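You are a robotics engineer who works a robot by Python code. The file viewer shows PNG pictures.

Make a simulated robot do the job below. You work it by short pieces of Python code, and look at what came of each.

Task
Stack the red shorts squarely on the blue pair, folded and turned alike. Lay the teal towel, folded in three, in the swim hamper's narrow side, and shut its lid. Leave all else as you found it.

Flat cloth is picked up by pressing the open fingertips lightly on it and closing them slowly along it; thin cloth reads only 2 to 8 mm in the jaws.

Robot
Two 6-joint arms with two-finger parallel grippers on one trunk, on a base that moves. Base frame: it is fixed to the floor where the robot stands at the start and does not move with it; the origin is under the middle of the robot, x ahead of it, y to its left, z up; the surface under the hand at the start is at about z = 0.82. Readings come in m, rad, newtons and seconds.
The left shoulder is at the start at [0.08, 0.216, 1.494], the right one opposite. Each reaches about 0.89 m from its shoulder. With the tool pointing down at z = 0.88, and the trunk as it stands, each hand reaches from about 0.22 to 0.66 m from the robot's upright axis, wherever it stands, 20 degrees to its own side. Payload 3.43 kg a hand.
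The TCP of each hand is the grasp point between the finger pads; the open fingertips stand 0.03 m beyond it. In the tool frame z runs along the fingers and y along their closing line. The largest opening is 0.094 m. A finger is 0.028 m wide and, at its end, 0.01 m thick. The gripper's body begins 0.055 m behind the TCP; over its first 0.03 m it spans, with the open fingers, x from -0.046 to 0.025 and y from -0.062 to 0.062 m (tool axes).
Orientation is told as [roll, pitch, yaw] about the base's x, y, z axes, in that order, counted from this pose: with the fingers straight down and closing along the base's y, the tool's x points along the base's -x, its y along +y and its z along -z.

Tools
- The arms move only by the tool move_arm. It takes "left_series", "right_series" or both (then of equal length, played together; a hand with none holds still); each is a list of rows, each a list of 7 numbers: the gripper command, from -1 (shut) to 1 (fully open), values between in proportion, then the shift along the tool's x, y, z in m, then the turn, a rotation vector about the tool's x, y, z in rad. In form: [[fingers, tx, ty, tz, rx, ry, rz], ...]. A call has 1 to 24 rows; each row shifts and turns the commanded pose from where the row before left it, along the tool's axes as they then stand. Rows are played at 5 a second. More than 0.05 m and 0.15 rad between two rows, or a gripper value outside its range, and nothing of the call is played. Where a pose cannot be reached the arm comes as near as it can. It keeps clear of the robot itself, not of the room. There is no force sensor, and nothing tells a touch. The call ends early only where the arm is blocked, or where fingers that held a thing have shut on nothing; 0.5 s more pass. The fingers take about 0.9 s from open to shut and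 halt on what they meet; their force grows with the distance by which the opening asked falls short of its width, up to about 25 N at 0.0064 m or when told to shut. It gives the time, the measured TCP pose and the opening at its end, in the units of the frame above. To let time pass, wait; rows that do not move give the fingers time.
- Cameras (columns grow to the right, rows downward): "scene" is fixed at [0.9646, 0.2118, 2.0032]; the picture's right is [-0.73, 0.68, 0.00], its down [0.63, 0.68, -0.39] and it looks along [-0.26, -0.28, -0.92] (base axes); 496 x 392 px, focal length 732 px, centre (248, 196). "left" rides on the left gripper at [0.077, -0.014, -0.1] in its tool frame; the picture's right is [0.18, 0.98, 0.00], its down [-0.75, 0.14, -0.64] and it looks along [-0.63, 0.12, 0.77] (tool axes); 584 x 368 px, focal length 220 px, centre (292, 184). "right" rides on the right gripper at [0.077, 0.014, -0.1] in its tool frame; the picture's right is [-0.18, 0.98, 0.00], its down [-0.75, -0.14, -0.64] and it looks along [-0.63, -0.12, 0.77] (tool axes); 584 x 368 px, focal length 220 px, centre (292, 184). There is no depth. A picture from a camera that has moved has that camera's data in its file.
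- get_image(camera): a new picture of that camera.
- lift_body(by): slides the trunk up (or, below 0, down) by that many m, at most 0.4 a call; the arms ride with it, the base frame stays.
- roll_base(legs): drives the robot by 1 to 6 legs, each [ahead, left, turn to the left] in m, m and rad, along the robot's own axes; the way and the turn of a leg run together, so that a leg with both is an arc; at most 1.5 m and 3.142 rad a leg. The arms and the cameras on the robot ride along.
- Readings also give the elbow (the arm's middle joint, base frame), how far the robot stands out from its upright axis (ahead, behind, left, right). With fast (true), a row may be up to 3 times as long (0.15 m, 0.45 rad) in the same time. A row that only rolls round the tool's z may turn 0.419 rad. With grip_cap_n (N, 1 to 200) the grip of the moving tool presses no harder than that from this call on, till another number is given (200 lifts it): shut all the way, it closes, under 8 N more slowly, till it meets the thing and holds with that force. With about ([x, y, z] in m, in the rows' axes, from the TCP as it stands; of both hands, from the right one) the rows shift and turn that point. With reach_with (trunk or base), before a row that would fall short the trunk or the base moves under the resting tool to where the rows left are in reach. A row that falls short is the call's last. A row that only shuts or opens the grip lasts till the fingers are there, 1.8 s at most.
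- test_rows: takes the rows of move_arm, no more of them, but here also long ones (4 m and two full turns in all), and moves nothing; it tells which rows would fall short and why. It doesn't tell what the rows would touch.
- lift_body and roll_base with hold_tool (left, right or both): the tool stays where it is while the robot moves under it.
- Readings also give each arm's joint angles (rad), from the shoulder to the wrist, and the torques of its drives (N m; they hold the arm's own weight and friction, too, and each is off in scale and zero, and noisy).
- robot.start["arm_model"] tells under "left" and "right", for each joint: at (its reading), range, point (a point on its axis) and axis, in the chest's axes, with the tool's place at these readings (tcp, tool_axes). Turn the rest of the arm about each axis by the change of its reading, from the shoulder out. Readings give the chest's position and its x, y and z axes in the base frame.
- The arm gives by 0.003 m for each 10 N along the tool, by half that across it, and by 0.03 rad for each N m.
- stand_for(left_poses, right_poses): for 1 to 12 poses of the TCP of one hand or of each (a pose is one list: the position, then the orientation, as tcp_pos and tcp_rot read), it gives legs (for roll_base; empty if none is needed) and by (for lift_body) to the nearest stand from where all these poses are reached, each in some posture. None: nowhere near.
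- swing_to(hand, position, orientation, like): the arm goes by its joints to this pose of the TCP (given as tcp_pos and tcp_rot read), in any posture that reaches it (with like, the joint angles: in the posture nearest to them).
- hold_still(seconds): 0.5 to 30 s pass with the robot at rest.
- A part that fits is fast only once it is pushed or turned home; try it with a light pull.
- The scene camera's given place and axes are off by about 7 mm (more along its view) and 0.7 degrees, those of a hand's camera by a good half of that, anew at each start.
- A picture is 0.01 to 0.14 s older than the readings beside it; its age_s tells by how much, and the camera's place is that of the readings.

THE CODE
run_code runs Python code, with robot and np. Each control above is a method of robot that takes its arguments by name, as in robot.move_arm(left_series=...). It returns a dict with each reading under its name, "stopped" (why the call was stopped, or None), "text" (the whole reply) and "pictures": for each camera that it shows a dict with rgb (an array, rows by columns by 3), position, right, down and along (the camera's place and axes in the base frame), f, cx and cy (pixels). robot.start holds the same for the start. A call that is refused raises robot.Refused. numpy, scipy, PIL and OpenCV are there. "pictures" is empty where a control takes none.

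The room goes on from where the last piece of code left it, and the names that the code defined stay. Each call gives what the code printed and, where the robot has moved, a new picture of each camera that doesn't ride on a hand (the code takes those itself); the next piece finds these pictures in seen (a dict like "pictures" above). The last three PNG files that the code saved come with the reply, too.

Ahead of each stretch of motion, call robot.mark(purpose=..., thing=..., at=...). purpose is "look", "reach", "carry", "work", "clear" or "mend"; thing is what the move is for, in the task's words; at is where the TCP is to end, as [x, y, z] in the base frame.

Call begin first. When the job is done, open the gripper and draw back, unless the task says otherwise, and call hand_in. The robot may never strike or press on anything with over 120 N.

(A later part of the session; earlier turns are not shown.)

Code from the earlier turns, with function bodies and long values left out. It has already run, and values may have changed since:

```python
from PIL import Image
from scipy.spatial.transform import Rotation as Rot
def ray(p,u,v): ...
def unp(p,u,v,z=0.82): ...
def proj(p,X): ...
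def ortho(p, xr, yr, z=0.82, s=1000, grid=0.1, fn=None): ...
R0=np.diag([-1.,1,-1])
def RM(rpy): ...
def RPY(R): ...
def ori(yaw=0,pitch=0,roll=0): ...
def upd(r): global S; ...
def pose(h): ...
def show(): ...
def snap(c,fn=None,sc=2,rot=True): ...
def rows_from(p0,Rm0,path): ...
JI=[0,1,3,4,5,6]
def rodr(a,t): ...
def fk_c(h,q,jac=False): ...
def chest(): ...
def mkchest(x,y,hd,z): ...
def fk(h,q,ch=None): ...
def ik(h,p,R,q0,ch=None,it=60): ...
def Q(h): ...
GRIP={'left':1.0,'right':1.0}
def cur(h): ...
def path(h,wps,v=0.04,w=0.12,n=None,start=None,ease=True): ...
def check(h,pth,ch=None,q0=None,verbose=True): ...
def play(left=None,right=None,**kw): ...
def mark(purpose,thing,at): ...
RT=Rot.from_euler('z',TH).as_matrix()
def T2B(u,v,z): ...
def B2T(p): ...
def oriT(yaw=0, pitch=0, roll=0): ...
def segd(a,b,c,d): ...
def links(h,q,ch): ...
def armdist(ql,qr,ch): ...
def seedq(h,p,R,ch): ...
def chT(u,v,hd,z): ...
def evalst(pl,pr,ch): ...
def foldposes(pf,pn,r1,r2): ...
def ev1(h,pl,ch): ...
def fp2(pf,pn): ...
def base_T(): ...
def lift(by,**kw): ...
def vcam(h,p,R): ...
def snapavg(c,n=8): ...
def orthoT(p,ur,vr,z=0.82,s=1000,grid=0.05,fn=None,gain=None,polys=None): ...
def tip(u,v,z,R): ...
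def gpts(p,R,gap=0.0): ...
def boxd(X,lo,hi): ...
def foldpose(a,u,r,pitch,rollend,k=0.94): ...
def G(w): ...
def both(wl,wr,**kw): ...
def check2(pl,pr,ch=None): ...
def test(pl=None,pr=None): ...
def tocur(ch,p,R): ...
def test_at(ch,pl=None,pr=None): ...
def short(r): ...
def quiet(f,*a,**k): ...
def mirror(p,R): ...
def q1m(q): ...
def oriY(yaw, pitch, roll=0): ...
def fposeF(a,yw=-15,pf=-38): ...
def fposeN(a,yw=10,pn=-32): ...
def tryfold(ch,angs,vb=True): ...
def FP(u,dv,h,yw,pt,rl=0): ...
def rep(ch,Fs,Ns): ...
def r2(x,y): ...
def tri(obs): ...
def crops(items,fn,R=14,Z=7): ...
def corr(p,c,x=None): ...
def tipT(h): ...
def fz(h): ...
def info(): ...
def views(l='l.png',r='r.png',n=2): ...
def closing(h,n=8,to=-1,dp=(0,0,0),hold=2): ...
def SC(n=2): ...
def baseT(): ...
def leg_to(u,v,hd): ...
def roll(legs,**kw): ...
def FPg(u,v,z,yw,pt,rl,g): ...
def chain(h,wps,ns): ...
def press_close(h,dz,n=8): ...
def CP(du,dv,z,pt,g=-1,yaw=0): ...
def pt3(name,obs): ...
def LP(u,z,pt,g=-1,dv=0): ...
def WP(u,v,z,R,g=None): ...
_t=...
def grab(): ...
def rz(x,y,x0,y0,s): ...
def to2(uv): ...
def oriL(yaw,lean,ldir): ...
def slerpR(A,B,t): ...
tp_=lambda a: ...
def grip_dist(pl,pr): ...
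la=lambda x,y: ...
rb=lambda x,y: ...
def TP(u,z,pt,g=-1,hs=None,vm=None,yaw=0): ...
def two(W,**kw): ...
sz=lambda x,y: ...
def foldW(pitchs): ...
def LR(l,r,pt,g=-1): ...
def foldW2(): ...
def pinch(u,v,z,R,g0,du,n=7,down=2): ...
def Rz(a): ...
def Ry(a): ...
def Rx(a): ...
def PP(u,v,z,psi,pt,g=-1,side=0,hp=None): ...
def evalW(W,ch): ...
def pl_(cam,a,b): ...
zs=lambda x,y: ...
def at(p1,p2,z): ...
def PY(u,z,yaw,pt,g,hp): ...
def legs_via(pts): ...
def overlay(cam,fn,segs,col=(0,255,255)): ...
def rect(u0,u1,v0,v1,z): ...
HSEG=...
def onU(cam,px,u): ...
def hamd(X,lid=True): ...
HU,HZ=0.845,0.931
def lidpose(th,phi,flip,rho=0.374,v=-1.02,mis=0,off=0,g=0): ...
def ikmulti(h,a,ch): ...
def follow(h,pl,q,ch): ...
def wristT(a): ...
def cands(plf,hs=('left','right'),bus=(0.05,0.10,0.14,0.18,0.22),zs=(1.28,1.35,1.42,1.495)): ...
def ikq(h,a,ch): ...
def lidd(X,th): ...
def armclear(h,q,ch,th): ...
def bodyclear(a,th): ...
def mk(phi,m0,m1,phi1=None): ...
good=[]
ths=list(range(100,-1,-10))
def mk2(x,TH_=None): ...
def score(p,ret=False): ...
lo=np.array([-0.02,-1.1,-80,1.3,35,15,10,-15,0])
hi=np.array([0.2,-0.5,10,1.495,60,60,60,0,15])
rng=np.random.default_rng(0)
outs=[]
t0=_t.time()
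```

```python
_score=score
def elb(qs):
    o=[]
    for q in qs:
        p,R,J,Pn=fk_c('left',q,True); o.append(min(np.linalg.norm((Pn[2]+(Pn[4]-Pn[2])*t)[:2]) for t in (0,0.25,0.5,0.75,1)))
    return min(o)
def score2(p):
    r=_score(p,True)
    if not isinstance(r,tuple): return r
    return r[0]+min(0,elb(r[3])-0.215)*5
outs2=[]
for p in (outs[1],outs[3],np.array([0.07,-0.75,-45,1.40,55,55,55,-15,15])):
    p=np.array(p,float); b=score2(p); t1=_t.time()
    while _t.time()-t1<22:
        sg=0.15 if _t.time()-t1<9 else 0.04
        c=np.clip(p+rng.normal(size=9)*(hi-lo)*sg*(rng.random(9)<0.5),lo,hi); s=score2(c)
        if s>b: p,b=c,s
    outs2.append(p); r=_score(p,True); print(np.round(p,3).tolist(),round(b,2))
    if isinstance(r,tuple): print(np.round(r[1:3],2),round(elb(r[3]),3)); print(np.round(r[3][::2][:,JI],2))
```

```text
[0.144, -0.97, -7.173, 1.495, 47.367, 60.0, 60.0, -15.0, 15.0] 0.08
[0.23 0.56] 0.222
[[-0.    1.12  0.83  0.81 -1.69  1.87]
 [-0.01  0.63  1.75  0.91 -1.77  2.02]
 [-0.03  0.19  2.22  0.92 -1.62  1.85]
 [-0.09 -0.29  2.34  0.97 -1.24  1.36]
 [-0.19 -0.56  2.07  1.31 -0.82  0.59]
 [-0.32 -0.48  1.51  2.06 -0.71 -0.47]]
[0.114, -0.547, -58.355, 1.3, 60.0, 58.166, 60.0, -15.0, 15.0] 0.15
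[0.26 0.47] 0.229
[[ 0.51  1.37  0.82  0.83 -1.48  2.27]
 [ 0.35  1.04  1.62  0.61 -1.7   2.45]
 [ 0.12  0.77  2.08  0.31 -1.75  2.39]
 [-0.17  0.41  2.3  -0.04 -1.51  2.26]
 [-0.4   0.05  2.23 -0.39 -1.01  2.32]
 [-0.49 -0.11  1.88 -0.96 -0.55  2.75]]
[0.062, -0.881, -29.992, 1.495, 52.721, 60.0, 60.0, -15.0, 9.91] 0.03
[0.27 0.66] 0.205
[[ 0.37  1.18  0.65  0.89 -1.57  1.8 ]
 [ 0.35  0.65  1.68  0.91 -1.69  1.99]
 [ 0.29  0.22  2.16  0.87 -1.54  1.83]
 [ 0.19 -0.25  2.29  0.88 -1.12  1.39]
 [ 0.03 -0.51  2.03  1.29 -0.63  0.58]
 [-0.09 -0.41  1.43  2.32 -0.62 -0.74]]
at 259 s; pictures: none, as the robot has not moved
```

```python
SA=(0.142,-0.97,-8); chA=chT(*SA,chest()[0][2]); XA=(48,60,60,-13,15)
def PA(u,v,z,R,g):
    p,R2=tocur(chA,tip(u,v,z,R),R); return (p,R2,g)
RL_=RT@Rx(-25)@Rz(65)@R0
RR_=RT@Ry(-22)@Rx(12)@Rz(45)@R0
print(np.round(RL_[:,2]@RT,2),np.round(RR_[:,2]@RT,2))
eL=PA(0.665,-0.83,1.08,RL_,G(0.036)); eR=PA(0.375,-1.26,0.965,RR_,G(0.032))
print(np.round(B2T(eL[0]+0.03*eL[1][:,2]),3),np.round(B2T(eR[0]+0.03*eR[1][:,2]),3))
cl,cr=cur('left'),cur('right')
wl=[(tip(0.752,-1.143,0.975,slerpR(cl[1],eL[1],0.3)),slerpR(cl[1],eL[1],0.3),None),eL]
wr=[(tip(0.535,-1.155,0.975,slerpR(cr[1],eR[1],0.15)),slerpR(cr[1],eR[1],0.15),None),(tip(0.43,-1.185,0.985,slerpR(cr[1],eR[1],0.4)),slerpR(cr[1],eR[1],0.4),None),eR]
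pl,pr=both(wl,wr,v=0.035)
ok=check2(pl,pr); r=test(pl,pr); print(min(grip_dist(pl,pr)))
# the lid swing, tested as seen from the new stand
lp=mk2(XA,[100,90,80,70,60,50,40,30,20,10,0])
pre=(lp[0][0]-0.08*lp[0][1][:,2],lp[0][1],0)
mid=(tip(0.78,-0.88,1.27,slerpR(RL_,pre[1],0.7)),slerpR(RL_,pre[1],0.7),0)
f=lambda a:(*tocur(chA,a[0],a[1]),0.0)
seq=[eL,f(mid),f(pre)]+[f(a) for a in lp]
r=test([pl[len(pl)//3],pl[2*len(pl)//3]]+seq,[pr[len(pl)//3],pr[2*len(pl)//3],eR])
```

```text
[-0.   -0.42 -0.91] [ 0.37  0.21 -0.91]
[ 0.667 -1.145  1.08 ] [ 0.152 -1.203  0.965]
left n 15 min margin (np.float64(0.0), 9) bad [(10, np.float64(0.013)), (11, np.float64(0.028)), (12, np.float64(0.041)), (13, np.float64(0.052)), (14, np.float64(0.056))] qend [ 0.23  0.26  0.    1.88  0.52 -2.01  1.32]
right n 15 min margin (np.float64(0.23), 3) bad [] qend [ 0.72 -0.58  0.    2.29  0.43 -1.61 -1.65]
arm dist 0.046 hamper 0.036
left hand would fall short: row 11, 12, 13, 14 (row 11: joint 5 at its end (1 is at the shoulder); short by 0.007 m and 0.017 rad; no clear posture reaches the last pose from here; it does with the base -0.071 m ahead and 0.071 to the left; it does with the tool turned by [-0.227, -0.07, 0.105] rad about the base axes; with reach_with the robot looks for a place from which the rows are in reach)
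right hand would fall short: row 13, 14, 15 (row 13: the arm would meet the robot's body; short by 0.011 m and 0.017 rad; no clear posture reaches the last pose from here; it does with the base -0.1 m ahead and 0.0 to the left; it does with the tool turned by [-0.332, 0.349, -0.192] rad about the base axes; with reach_with the robot looks for a place from which the rows are in reach)
0.054
left hand would fall short: row 2, 3, 4, 5, 6 (row 2: joint 5 at its end (1 is at the shoulder); short by 0.007 m and 0.017 rad; another posture of the arm reaches the last pose; with reach_with the robot looks for a place from which the rows are in reach)
right hand would fall short: row 3, 4, 5, 6, 7, 8, 9, 10, 11, 12, 13, 14, 15, 16 (row 3: the arm would meet the robot's body; short by 0.061 m and 0.052 rad; no clear posture reaches the last pose from here; it does with the base -0.1 m ahead and 0.0 to the left; it does with the tool turned by [-0.332, 0.349, -0.192] rad about the base axes; with reach_with the robot looks for a place from which the rows are in reach)
at 259 s; pictures: scene
```

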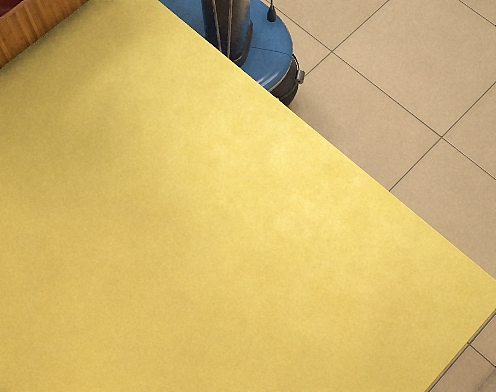

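```python
def relpose(x,y,z,R,g):   # pose given in the robot's own axes, for the stand it has now
    c,C=chest(); h=np.arctan2(C[1,0],C[0,0]); Z=Rot.from_euler('z',h).as_matrix(); R2=Z@R
    return (np.array([c[0],c[1],0])+Z@np.array([x,y,z])-0.03*R2[:,2],R2,g)
eL=relpose(0.50,0.22,1.02,Ry(-14)@Rx(-20)@Rz(70)@R0,G(0.036))
eR=relpose(0.345,-0.225,0.975,Ry(-16)@Rx(10)@Rz(55)@R0,G(0.032))
wl=[(tip(0.745,-1.143,0.972,slerpR(cl[1],eL[1],0.4)),slerpR(cl[1],eL[1],0.4),None),eL]
wr=[(tip(0.535,-1.155,0.975,slerpR(cr[1],eR[1],0.15)),slerpR(cr[1],eR[1],0.15),None),(tip(0.43,-1.19,0.985,slerpR(cr[1],eR[1],0.4)),slerpR(cr[1],eR[1],0.4),None),eR]
pl,pr=both(wl,wr,v=0.035)
ok=check2(pl,pr); r=test(pl,pr); print(min(grip_dist(pl,pr)))
for SA in ((0.142,-0.97,-8),(0.12,-0.96,-16),(0.097,-0.951,-23)):
    chA=chT(*SA,chest()[0][2]); c0,C0=chest(); toA=lambda a:(chA[0]+chA[1]@C0.T@(a[0]-c0),chA[1]@C0.T@a[1],a[2])
    aL,aR=toA(eL),toA(eR); print(SA,np.round(B2T(aL[0]),3),np.round(B2T(aR[0]),3),'right to lid',min(round(lidd(gpts(*aR[:2],0.03),t),3) for t in range(0,60,5)))
    lp=mk2(XA,[100,90,80,70,60,50,40,30,20,10,0])
    pre=(lp[0][0]-0.08*lp[0][1][:,2],lp[0][1],0)
    Rm=slerpR(aL[1],pre[1],0.65); mid=(tip(0.79,-0.90,1.22,Rm),Rm,0)
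    f=lambda a:(*tocur(chA,a[0],a[1]),0.0)
    seq=[eL,f(mid),f(pre)]+[f(a) for a in lp]
    r=test([pl[len(pl)//3],pl[2*len(pl)//3]]+seq,[pr[len(pl)//3],pr[2*len(pl)//3],eR])
    rr=_score(np.r_[SA,1.495,XA],True); print(np.round(rr[1:3],2),round(elb(rr[3]),3)) if isinstance(rr,tuple) else print(rr)
```

```text
left n 13 min margin (np.float64(0.19), 11) bad [] qend [ 0.23  0.1   0.    1.9   0.41 -1.82  1.09]
right n 13 min margin (np.float64(0.2), 4) bad [] qend [ 0.24 -0.4   0.    2.25  0.24 -1.61 -1.19]
arm dist 0.046 hamper 0.035
every row is in reach
0.053
(0.142, -0.97, -8) [ 0.663 -0.811  1.047] [ 0.444 -1.245  1.003] right to lid 0.007
left hand would fall short: row 4, 5 (row 4: joint 5 at its end (1 is at the shoulder); short by 0.098 m and 0.209 rad; another posture of the arm reaches the last pose; with reach_with the robot looks for a place from which the rows are in reach)
[0.22 0.58] 0.22
(0.12, -0.96, -16) [ 0.658 -0.875  1.047] [ 0.38  -1.274  1.003] right to lid 0.069
left hand would fall short: row 4, 5 (row 4: joint 5 at its end (1 is at the shoulder); short by 0.114 m and 0.244 rad; another posture of the arm reaches the last pose; with reach_with the robot looks for a place from which the rows are in reach)
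[0.2  0.56] 0.208
(0.097, -0.951, -23) [ 0.641 -0.932  1.047] [ 0.317 -1.295  1.003] right to lid 0.133
left hand would fall short: row 4, 5 (row 4: joint 5 at its end (1 is at the shoulder); short by 0.127 m and 0.297 rad; another posture of the arm reaches the last pose; with reach_with the robot looks for a place from which the rows are in reach)
[0.2  0.56] 0.192
at 259 s; pictures: scene
```

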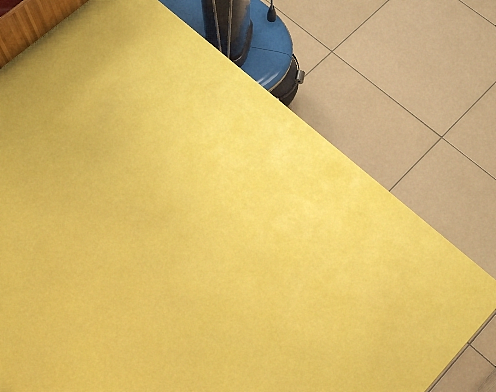

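```python
SA=(0.12,-0.96,-16)
mark('clear','teal towel',eL[0])
r=play(pl,pr)
if not r['stopped']:
    mark('reach',"swim hamper's lid",lidpose(100,48,-1)[0])
    roll([leg_to(*SA)])
    info()
    L,Rr=views(None,None,4)
    def lidsegs(th):
        t=np.radians(th); er=np.array([-np.cos(t),0,np.sin(t)]); P=lambda r,v:tuple(np.array([HU,v,HZ])+r*er)
        return [(P(0,-0.715),P(0.3625,-0.715)),(P(0.3625,-0.715),P(0.3625,-1.338)),(P(0,-1.338),P(0.3625,-1.338)),(P(0,-0.715),P(0,-1.338)),(P(0.3625,-0.984),P(0.388,-0.984)),(P(0.388,-0.984),P(0.388,-1.063)),(P(0.3625,-1.063),P(0.388,-1.063))]
    overlay(L,'l.png',HSEG[:4]+lidsegs(100)); overlay(Rr,'r.png',HSEG[:4]+lidsegs(100))
```

```text
left err mm [-1.3 -2.  -0.2] deg [ 0.4 -0.1 -0.1] gap 0.0347
right err mm [-1.1 -2.4  0. ] deg [0.3 0.1 0.2] gap 0.0323
base T [  0.124  -0.956 -15.539] None
left tip [ 0.6647 -0.8805  1.0195] gap 0.0347 tq [0.74, 12.03, -0.65, 7.86, 0.72, 0.06, -0.25]
right tip [ 0.3961 -1.2678  0.9748] gap 0.0323 tq [-0.81, 1.9, -0.02, 8.09, 0.42, 0.31, 0.13]
at 265 s; pictures: scene, l.png, r.png
```

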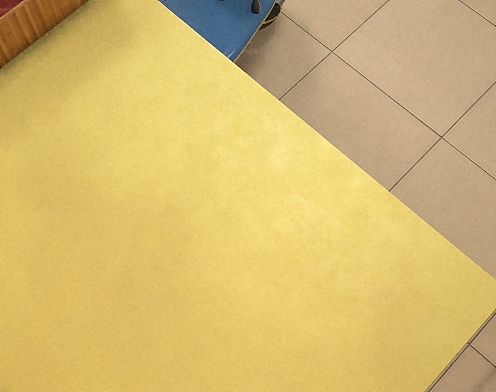

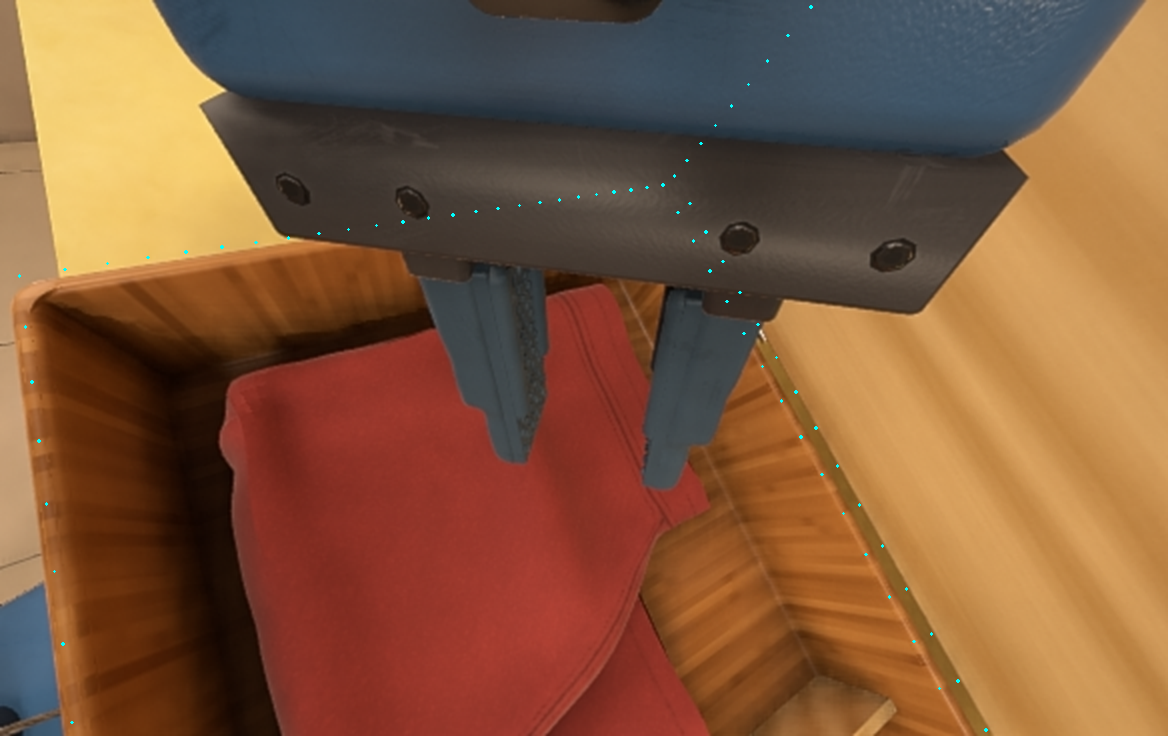

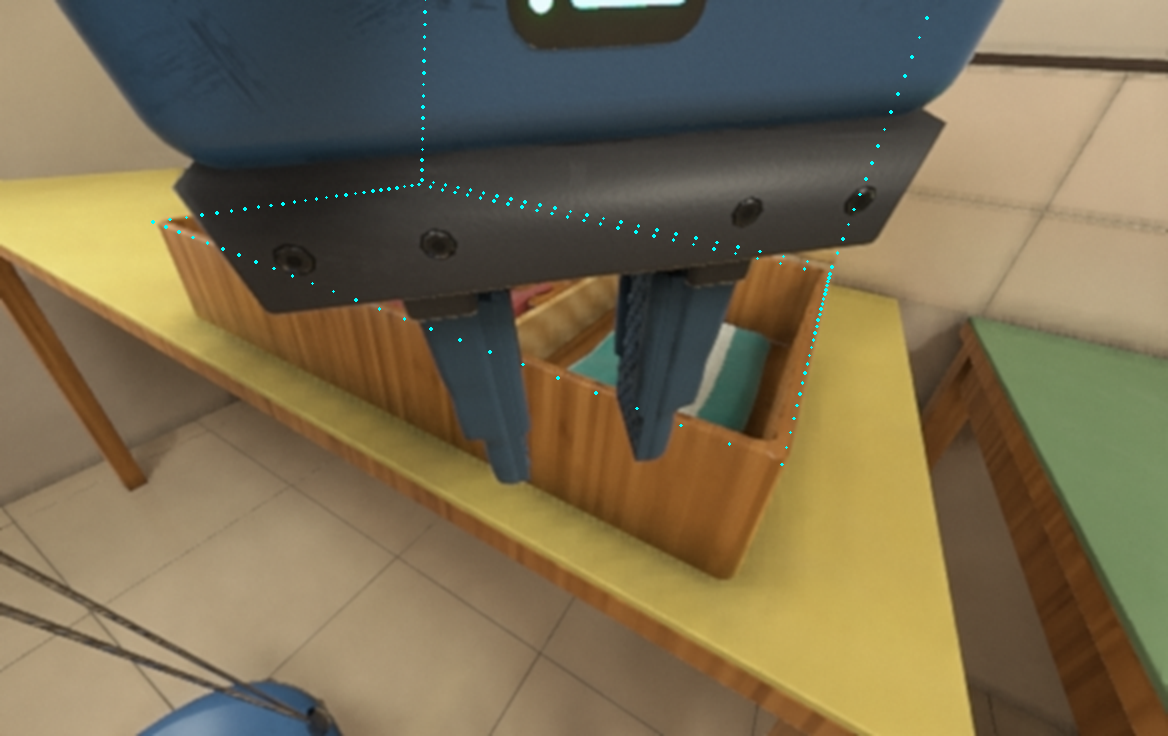

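```python
ch=chest(); cl=cur('left')
g0=lidpose(100,48,-1,v=-1.03,mis=-13)
pre=(g0[0]-0.075*g0[1][:,2],g0[1],G(0.04))
print(np.round(B2T(pre[0]+0.03*pre[1][:,2]),3),np.round(pre[1].T@RT,2))
qp,e,m=ik('left',pre[0],pre[1],np.array([0.2,1.0,0,0.9,0.9,-1.6,1.9]),ch); print(np.round(qp,2),e,m,np.round(Q('left'),2))
for lean1,lean2 in ((-15,-8),(-22,-12),(-28,-14)):
    R1=RT@Ry(lean1)@RT.T@slerpR(cl[1],pre[1],0.5); R2=RT@Ry(lean2)@RT.T@slerpR(cl[1],pre[1],0.85)
    wl=[(tip(0.765,-0.915,1.19,R1),R1,None),(tip(0.845,-0.955,1.325,R2),R2,None),pre]
    pl=path('left',wl,v=0.035)
    ok,q=check('left',pl); 
    q=Q('left'); ac=[]
    for a in pl: q,e,m=ik('left',a[0],a[1],q,ch); ac.append(armclear('left',q,ch,100))
    print(min(ac),[round(float(hamd(gpts(a[0],a[1],0.04))),3) for a in pl])
```

```text
[ 0.907 -0.974  1.349] [[-0.04 -0.67  0.74]
 [-1.    0.   -0.05]
 [ 0.04 -0.74 -0.67]]
[ 0.22  1.16  0.    0.93  0.88 -1.84  1.95] 2.293517218533376e-06 0.1652979990003718 [ 0.22  0.1   0.    1.9   0.4  -1.81  1.09]
left n 14 min margin (np.float64(0.01), 9) bad [] qend [ 0.22  1.16  0.    0.93  0.88 -1.84  1.95]
0.151 [0.133, 0.123, 0.113, 0.103, 0.093, 0.083, 0.071, 0.059, 0.048, 0.048, 0.034, 0.02, 0.023, 0.025]
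left n 14 min margin (np.float64(0.05), 9) bad [] qend [ 0.22  1.16  0.    0.93  0.88 -1.84  1.95]
0.151 [0.134, 0.126, 0.117, 0.109, 0.1, 0.09, 0.077, 0.063, 0.054, 0.044, 0.029, 0.022, 0.025, 0.025]
left n 14 min margin (np.float64(0.08), 9) bad [] qend [ 0.22  1.16  0.    0.93  0.88 -1.84  1.95]
0.151 [0.135, 0.128, 0.121, 0.114, 0.102, 0.09, 0.078, 0.066, 0.055, 0.041, 0.027, 0.023, 0.025, 0.025]
at 265 s; pictures: none, as the robot has not moved
```

```python
R1=RT@Ry(-30)@RT.T@slerpR(cl[1],pre[1],0.55); R2=RT@Ry(-16)@RT.T@slerpR(cl[1],pre[1],0.95)
wl=[(tip(0.77,-0.915,1.19,R1),R1,None),(tip(0.848,-0.955,1.325,R2),R2,None),pre]
pl=path('left',wl,v=0.033)
ok,q=check('left',pl); r=test(pl); print([round(float(hamd(gpts(a[0],a[1],0.04))),3) for a in pl])
if ok and 'short' not in r['text']:
    play(pl)
    info()
    L,Rr=views('l.png',None,4); Lpre=L
    overlay(L,'a.png',HSEG[:4]+lidsegs(100))
```

```text
left n 15 min margin (np.float64(0.12), 10) bad [] qend [ 0.22  1.16  0.    0.93  0.88 -1.84  1.95]
every row is in reach
[0.134, 0.128, 0.121, 0.114, 0.104, 0.093, 0.082, 0.071, 0.061, 0.051, 0.039, 0.025, 0.022, 0.025, 0.025]
left err mm [ 0.6 -1.4  0.1] deg [ 0.  -0.   0.1] gap 0.0396
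left tip [ 0.9079 -0.9757  1.3495] gap 0.0396 tq [0.33, 25.75, -0.56, 6.71, 0.87, 0.11, -0.22]
right tip [ 0.3956 -1.2686  0.9747] gap 0.0323 tq [-1.11, 2.09, -0.05, 7.84, 0.45, 0.31, 0.16]
at 270 s; pictures: scene, l.png, a.png
```

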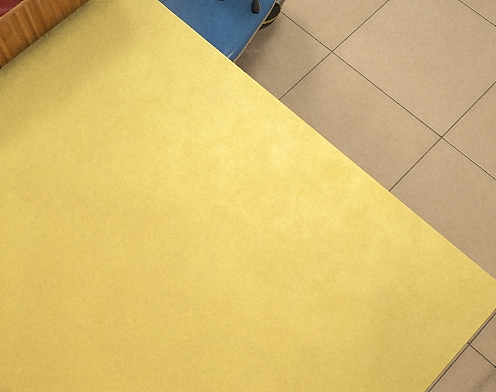

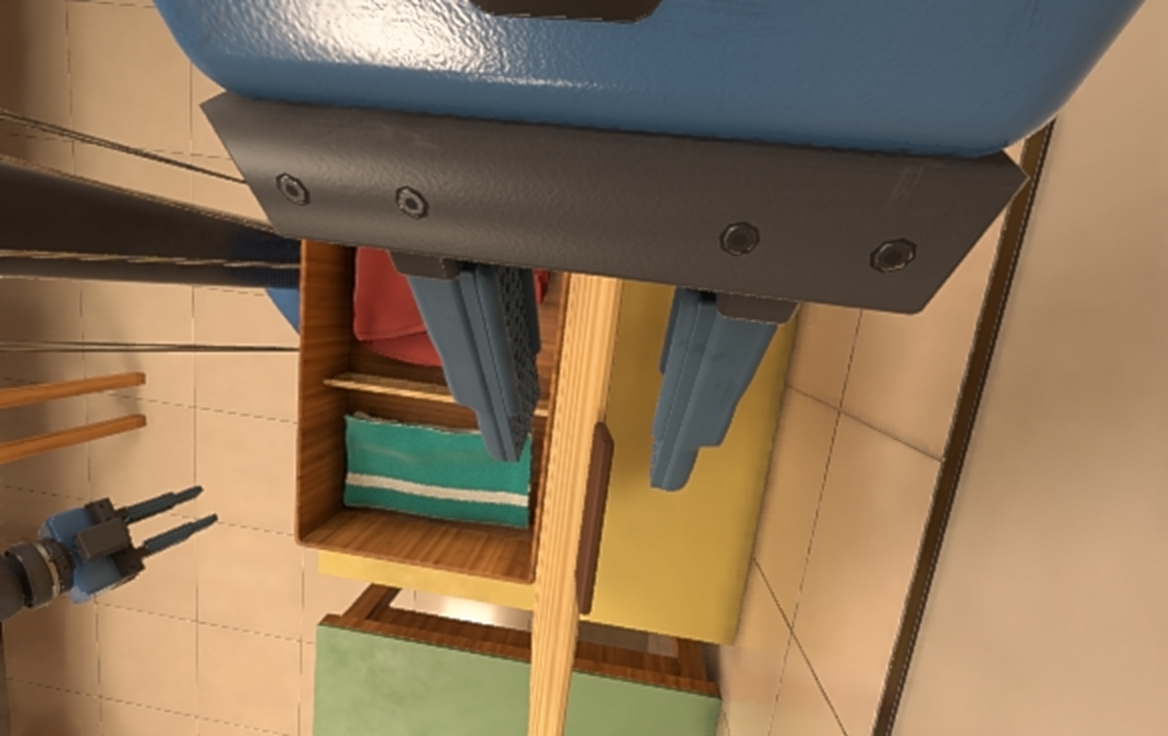

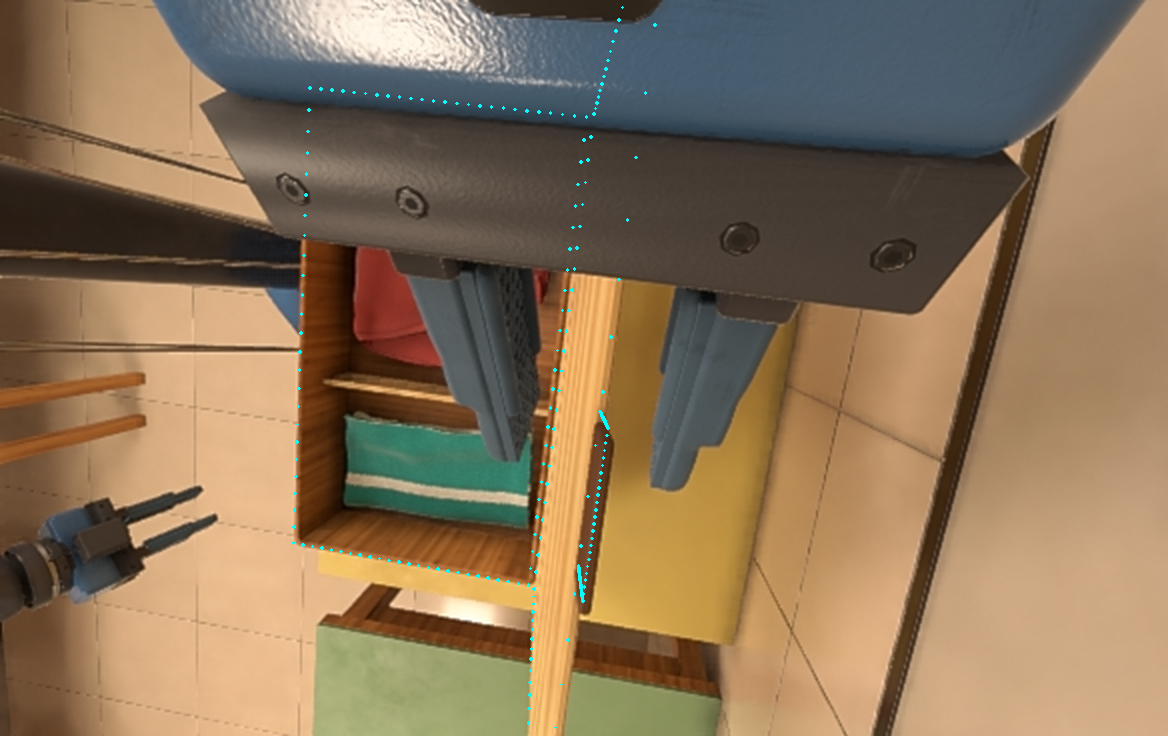

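```python
p=snapavg('left',8); L=corr(p,'left'); Lpre=L
I=Image.fromarray(p['rgb'][::-1,::-1]).crop((235,130,355,368)).resize((720,1428),Image.BICUBIC); I.save('z.png')
print(np.round(B2T(np.array(L['position'])),3))
im=orthoT(L,(0.44,0.88),(-1.38,-0.86),z=0.84,s=1500,fn='o.png')
```

```text
[ 0.911 -0.934  1.489]
at 270 s; pictures: z.png, o.png
```

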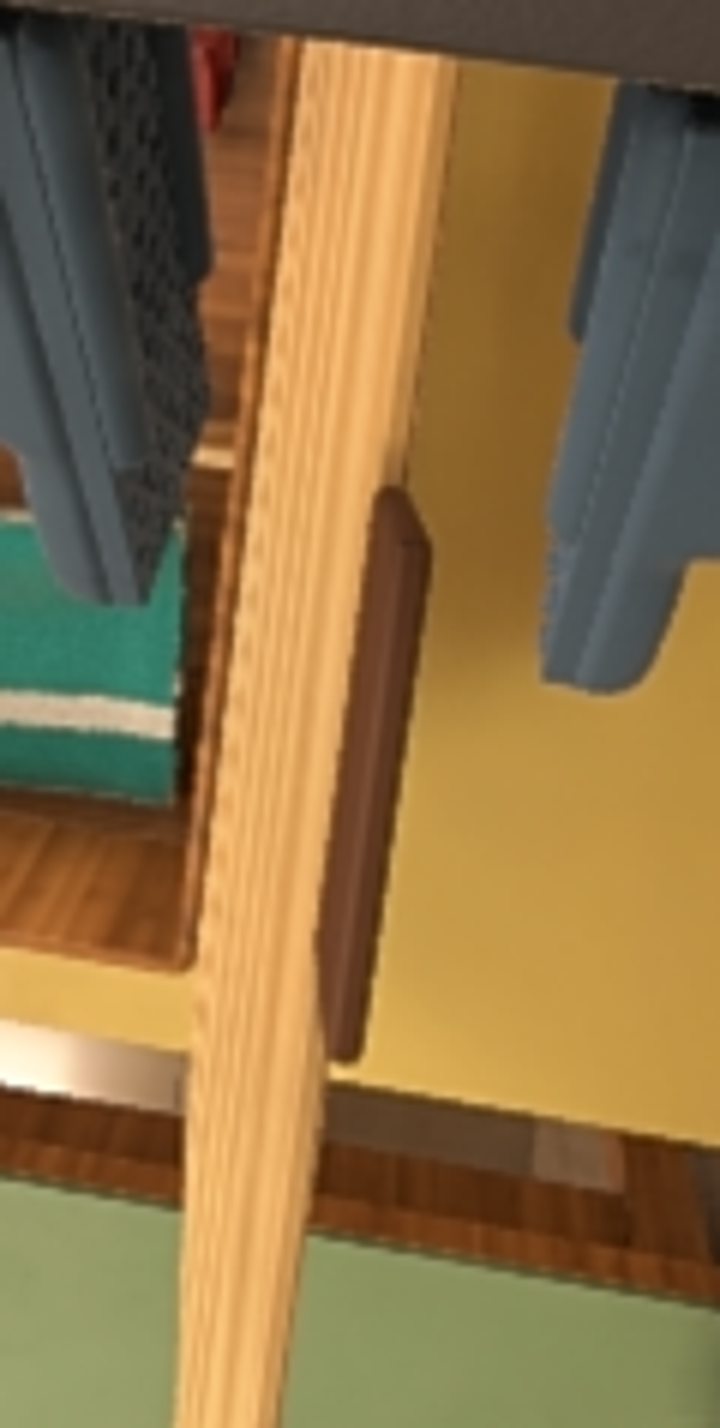

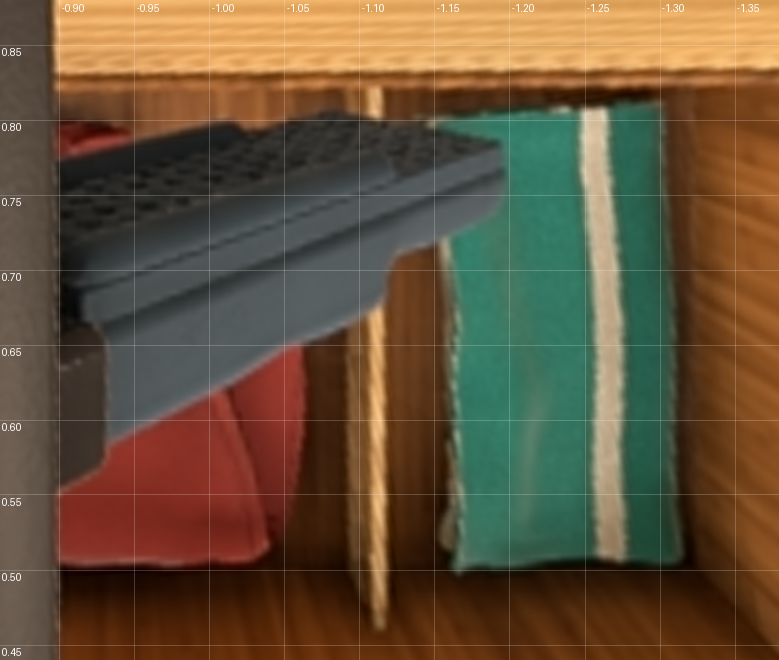

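```python
VT=-1.035
a=lidpose(100,48,-1,rho=0.367,v=VT,mis=-13,off=0.0005,g=G(0.03))
pl=path('left',[a],v=0.022); pl+=[(a[0],a[1],G(0.021)),(a[0],a[1],G(0.0145))]
ok,q=check('left',pl); r=test(pl); print(bodyclear(a,100),armclear('left',q,chest(),100))
if ok and 'short' not in r['text']:
    mark('reach',"swim hamper's lid",a[0])
    play(pl)
    info()
    L,Rr=views('l.png',None,4)
    overlay(L,'a.png',HSEG[:4]+lidsegs(100))
```

```text
left n 7 min margin (np.float64(0.18), 0) bad [] qend [ 0.13  1.11  0.    0.84  0.83 -1.69  1.91]
every row is in reach
0.027 0.104
left err mm [ 0.1 -1.  -0.2] deg [ 0.3  0.5 -0.6] gap 0.0152
left tip [ 0.9089 -1.0359  1.292 ] gap 0.0152 tq [0.67, 24.82, -0.26, 6.85, 0.89, 0.32, -0.28]
right tip [ 0.3955 -1.2686  0.9747] gap 0.0323 tq [-0.83, 1.88, -0.11, 7.75, 0.43, 0.32, 0.18]
at 272 s; pictures: scene, l.png, a.png
```

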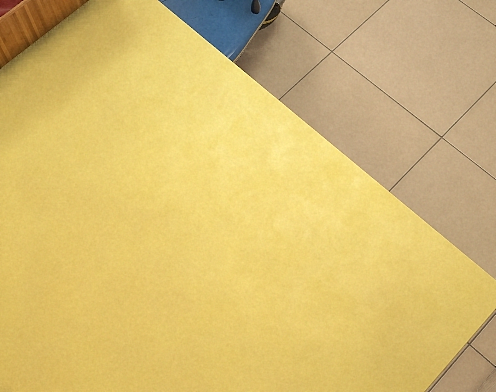

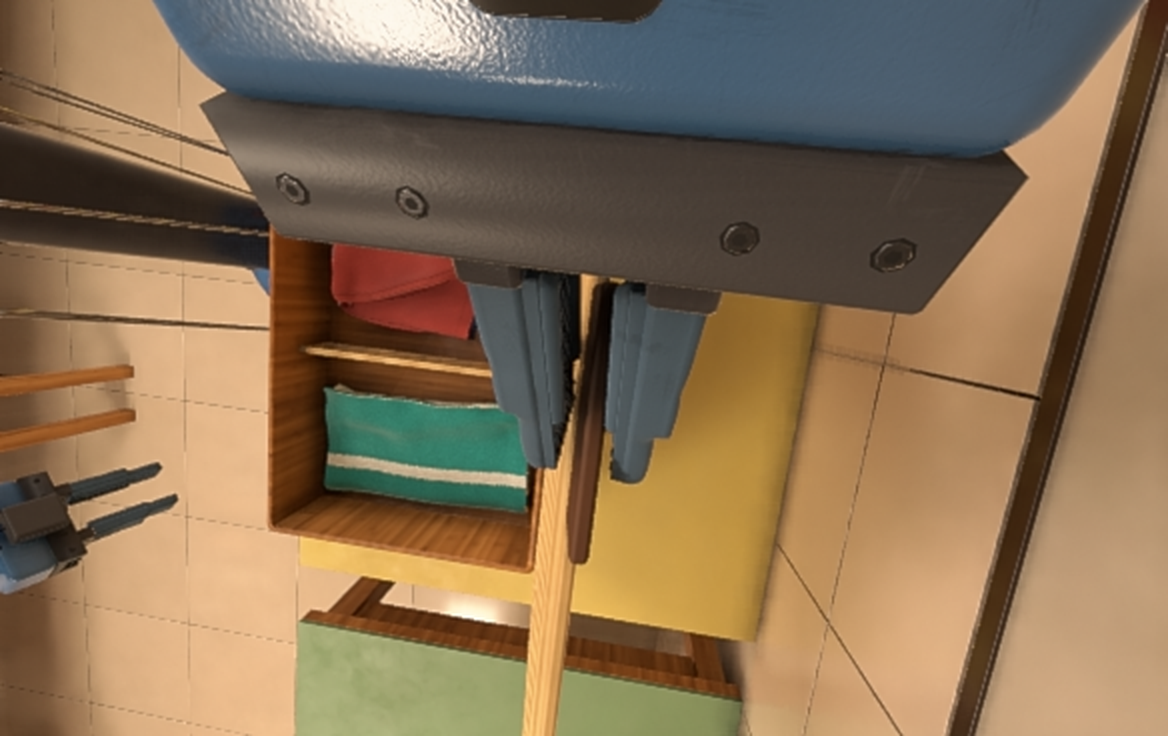

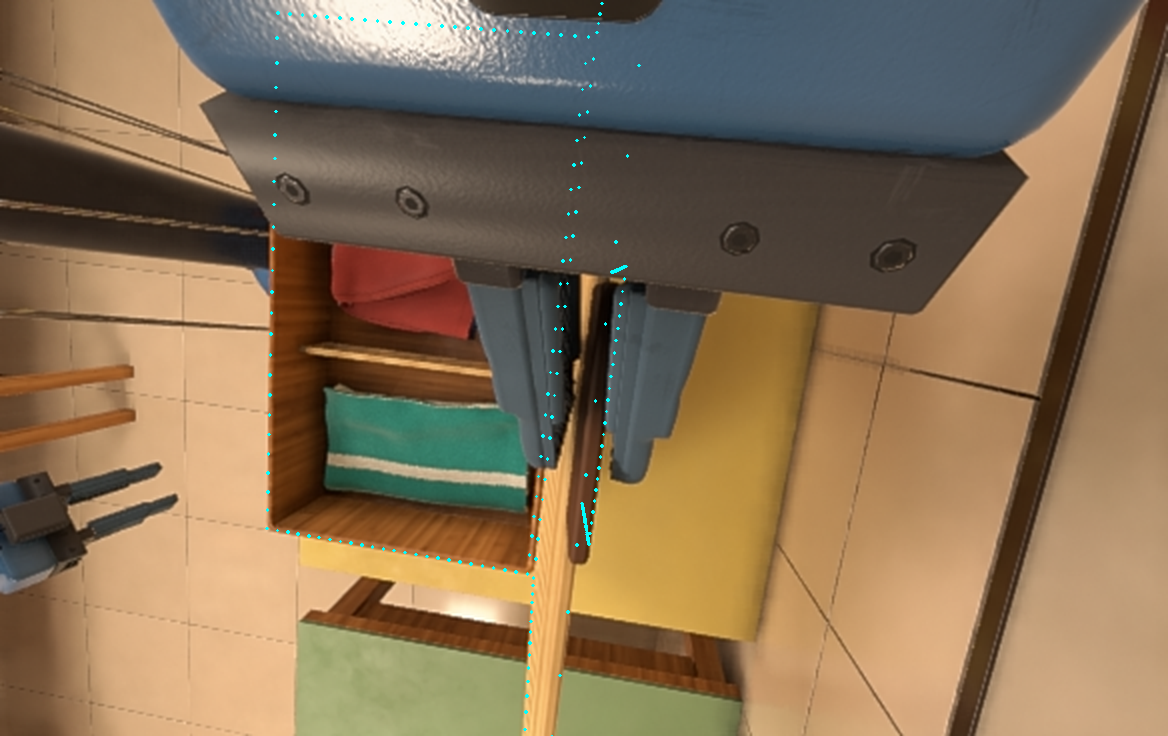

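```python
pt3('tab far top',[(Lpre,r2(585,611)),(L,r2(580,560))])
pt3('tab near top',[(Lpre,r2(608,439)),(L,r2(608,288))])
def swing(t):
    f0,fm,f1,m0,m1=48,60,59,-13,13; s=t/100
    phi=min(60,f1*(1-s)*(1-2*s)+4*fm*s*(1-s)+f0*s*(2*s-1))
    rho=np.interp(t,[0,8,35,100],[0.378,0.378,0.370,0.367])
    return lidpose(t,phi,-1,rho=rho,v=VT,mis=m1+(m0-m1)*s,g=G(0.0145))
TS=np.r_[np.array([98.5,96,92.5]),np.arange(88.5,12,-4.0),9.5,7,5]; print(len(TS),TS)
pl=[swing(t) for t in TS]
ok,q=check('left',pl+[swing(2),swing(0)]); r=test(pl)
q=Q('left'); o=[]
for a,t in zip(pl,TS):
    q1,e,m=ik('left',a[0],a[1],q,chest()); o.append((t,armclear('left',q1,chest(),t),bodyclear(a,t),round(float(np.abs(q1-q).max()),2),round(float(armdist(q1,Q('right'),chest())),2))); q=q1
print(o)
rr=np.array(rows_from(*cur('left')[:2],pl)); print(np.linalg.norm(rr[:,1:4],axis=1).max(),np.linalg.norm(rr[:,4:],axis=1).max())
```

```text
tab far top [ 0.9123 -1.064   1.319 ] res [2.1 3.2]
tab near top [ 0.9107 -0.9897  1.3114] res [2.9 4.5]
26 [98.5 96.  92.5 88.5 84.5 80.5 76.5 72.5 68.5 64.5 60.5 56.5 52.5 48.5
 44.5 40.5 36.5 32.5 28.5 24.5 20.5 16.5 12.5  9.5  7.   5. ]
left n 28 min margin (np.float64(0.22), 15) bad [] qend [-0.33 -0.49  0.    1.5   2.31 -0.6  -0.69]
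every row is in reach
[(np.float64(98.5), 0.101, 0.026, 0.14, 0.31), (np.float64(96.0), 0.096, 0.025, 0.15, 0.31), (np.float64(92.5), 0.091, 0.023, 0.18, 0.31), (np.float64(88.5), 0.085, 0.021, 0.17, 0.31), (np.float64(84.5), 0.081, 0.019, 0.15, 0.31), (np.float64(80.5), 0.078, 0.018, 0.13, 0.31), (np.float64(76.5), 0.077, 0.016, 0.12, 0.31), (np.float64(72.5), 0.075, 0.015, 0.11, 0.31), (np.float64(68.5), 0.075, 0.014, 0.09, 0.31), (np.float64(64.5), 0.075, 0.012, 0.09, 0.31), (np.float64(60.5), 0.076, 0.011, 0.09, 0.31), (np.float64(56.5), 0.076, 0.011, 0.1, 0.31), (np.float64(52.5), 0.075, 0.01, 0.1, 0.3), (np.float64(48.5), 0.074, 0.01, 0.1, 0.28), (np.float64(44.5), 0.075, 0.01, 0.1, 0.27), (np.float64(40.5), 0.075, 0.01, 0.11, 0.25), (np.float64(36.5), 0.075, 0.01, 0.12, 0.24), (np.float64(32.5), 0.075, 0.011, 0.13, 0.22), (np.float64(28.5), 0.076, 0.012, 0.15, 0.21), (np.float64(24.5), 0.077, 0.013, 0.17, 0.2), (np.float64(20.5), 0.078, 0.014, 0.19, 0.2), (np.float64(16.5), 0.079, 0.016, 0.22, 0.19), (np.float64(12.5), 0.08, 0.017, 0.26, 0.19), (np.float64(9.5), 0.081, 0.018, 0.21, 0.19), (np.float64(7.0), 0.082, 0.018, 0.17, 0.19), (np.float64(5.0), 0.083, 0.019, 0.14, 0.19)]
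0.02704608285508155 0.056300826504327
at 272 s; pictures: scene
```

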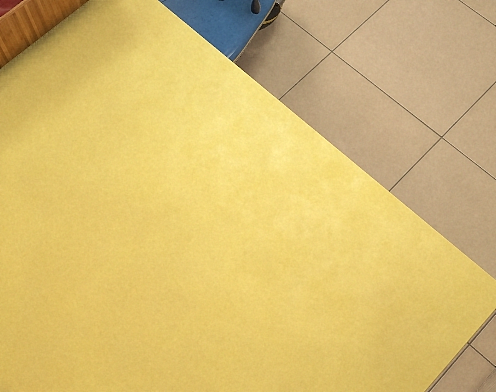

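```python
def swing(t):
    f0,fm,f1,m0,m1=48,57,59,-13,13; s=t/100
    phi=min(59,f1*(1-s)*(1-2*s)+4*fm*s*(1-s)+f0*s*(2*s-1))
    rho=np.interp(t,[0,8,35,70,100],[0.378,0.378,0.372,0.371,0.367])
    return lidpose(t,phi,-1,rho=rho,v=VT,mis=m1+(m0-m1)*s,g=G(0.0145))
pl=[swing(t) for t in TS]
ok,q=check('left',pl+[swing(2),swing(0)]); r=test(pl); print(min(bodyclear(a,t) for a,t in zip(pl,TS)))
if ok and 'short' not in r['text']:
    mark('work',"swim hamper's lid",swing(0)[0])
    play(pl[:13])
    info()
    L,Rr=views(None,None,3)
    overlay(L,'l.png',HSEG[:4]+lidsegs(TS[12])); overlay(Rr,'r.png',HSEG[:4]+lidsegs(TS[12]))
```

```text
left n 28 min margin (np.float64(0.18), 14) bad [] qend [-0.33 -0.49  0.    1.5   2.31 -0.6  -0.69]
every row is in reach
0.015
STOPPED stopped in row 6 (left hand): the held thing left the tool; the commanded pose is now the measured one time: 273.8
left_tcp_pos: [0.8473, -0.9665, 1.3144]
left_tcp_rot: [-0.412, 0.854, 1.297]
left_finger_gap: 0.0119
left_joint angles: [0.112, 0.689, 0.0, 1.667, 0.876, -1.805, 2.058]
left_joint torques: [1.63, 22.67, -0.47, 7.02, 0.72, 1.3, -0.26]
left_elbow: [0.559, -0.782, 1.239]
right_tcp_pos: [0.4558, -1.248, 1.0033]
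right_tcp_rot: [-0.138, -0.304, 0.792]
right_finger_gap: 0.0323
right_joint angles: [0.257, -0.4, 0.0, 2.246, 0.243, -1.616, -1.204]
right_joint torques: [-0.92, 1.99, -0.03, 8.01, 0.48, 0.38, 0.13]
right_elbow: [0.113, -1.128, 1.147]
left joints allow a turn about the tool's z 
left tip [ 0.7967 -1.0358  1.2963] gap 0.0119 tq [1.63, 22.67, -0.47, 7.02, 0.72, 1.3, -0.26]
right tip [ 0.3948 -1.2686  0.9749] gap 0.0323 tq [-0.92, 1.99, -0.03, 8.01, 0.48, 0.38, 0.13]
at 274 s; pictures: scene, l.png, r.png
```

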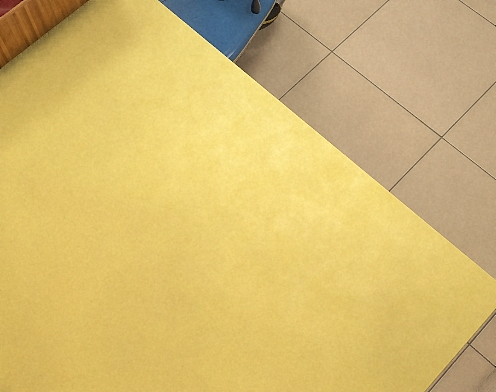

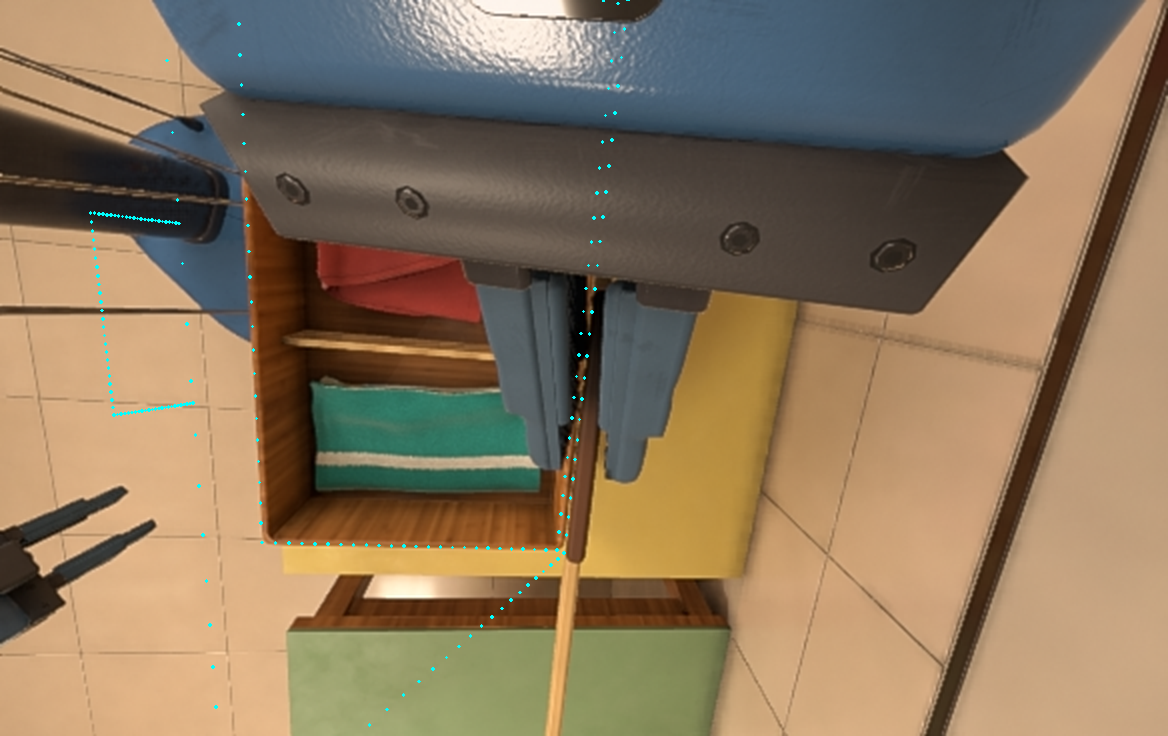

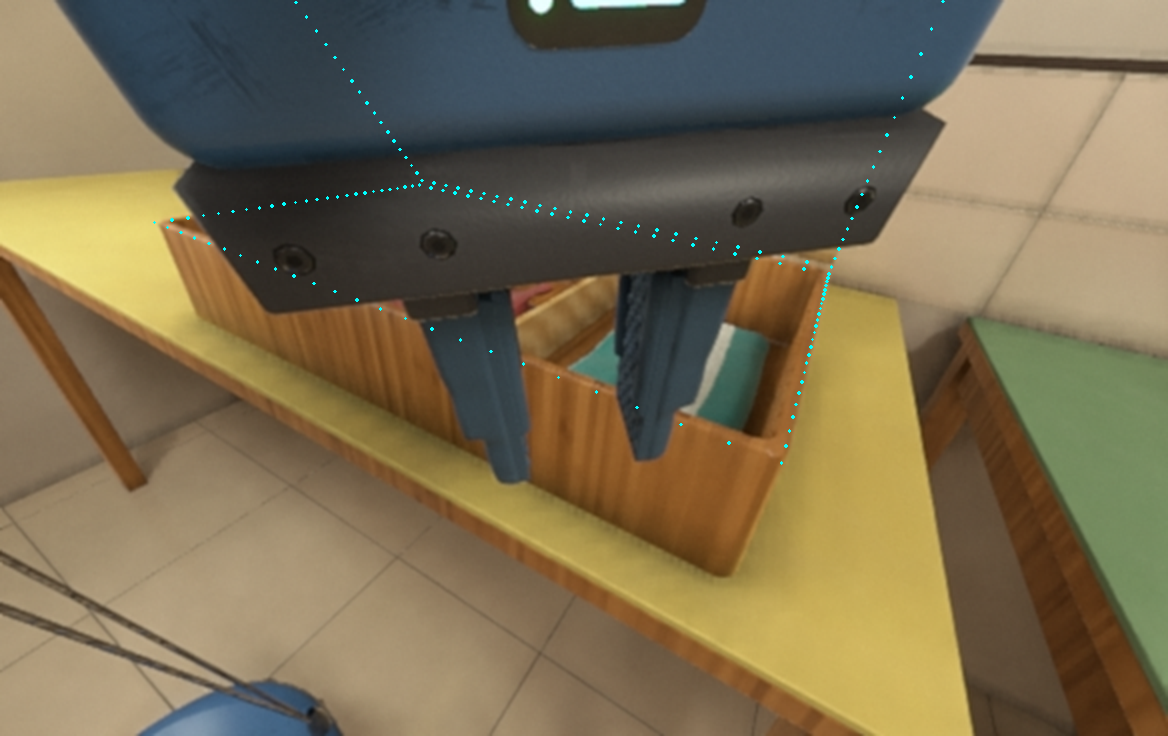

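```python
GRIP['left']=G(0.015)
TS=np.array([80.5,77,73,69,65,61,57,53,49,45,41,37,33,29,25,21,17.2,13.7,10.5,7.8,5.8,4.5])
pl=[(*swing(t)[:2],G(0.015)) for t in TS]
ok,q=check('left',pl); r=test(pl)
if ok and 'short' not in r['text']:
    play(pl)
    info()
    L,Rr=views(None,None,3)
    overlay(L,'l.png',HSEG[:4]+lidsegs(TS[-1])); overlay(Rr,'r.png',HSEG[:4]+lidsegs(TS[-1]))
```

```text
left n 22 min margin (np.float64(0.19), 9) bad [] qend [-0.31 -0.54  0.    1.67  2.09 -0.53 -0.41]
every row is in reach
left err mm [ 1.5  0.8 -1.4] deg [0.2 0.1 0.2] gap 0.0155
left tip [ 0.4698 -1.0342  0.9591] gap 0.0155 tq [1.06, 2.17, -0.53, 8.77, 0.89, -1.32, -0.21]
right tip [ 0.3956 -1.2687  0.9746] gap 0.0323 tq [-1.15, 2.15, -0.08, 7.64, 0.38, 0.22, 0.13]
at 279 s; pictures: scene, l.png, r.png
```

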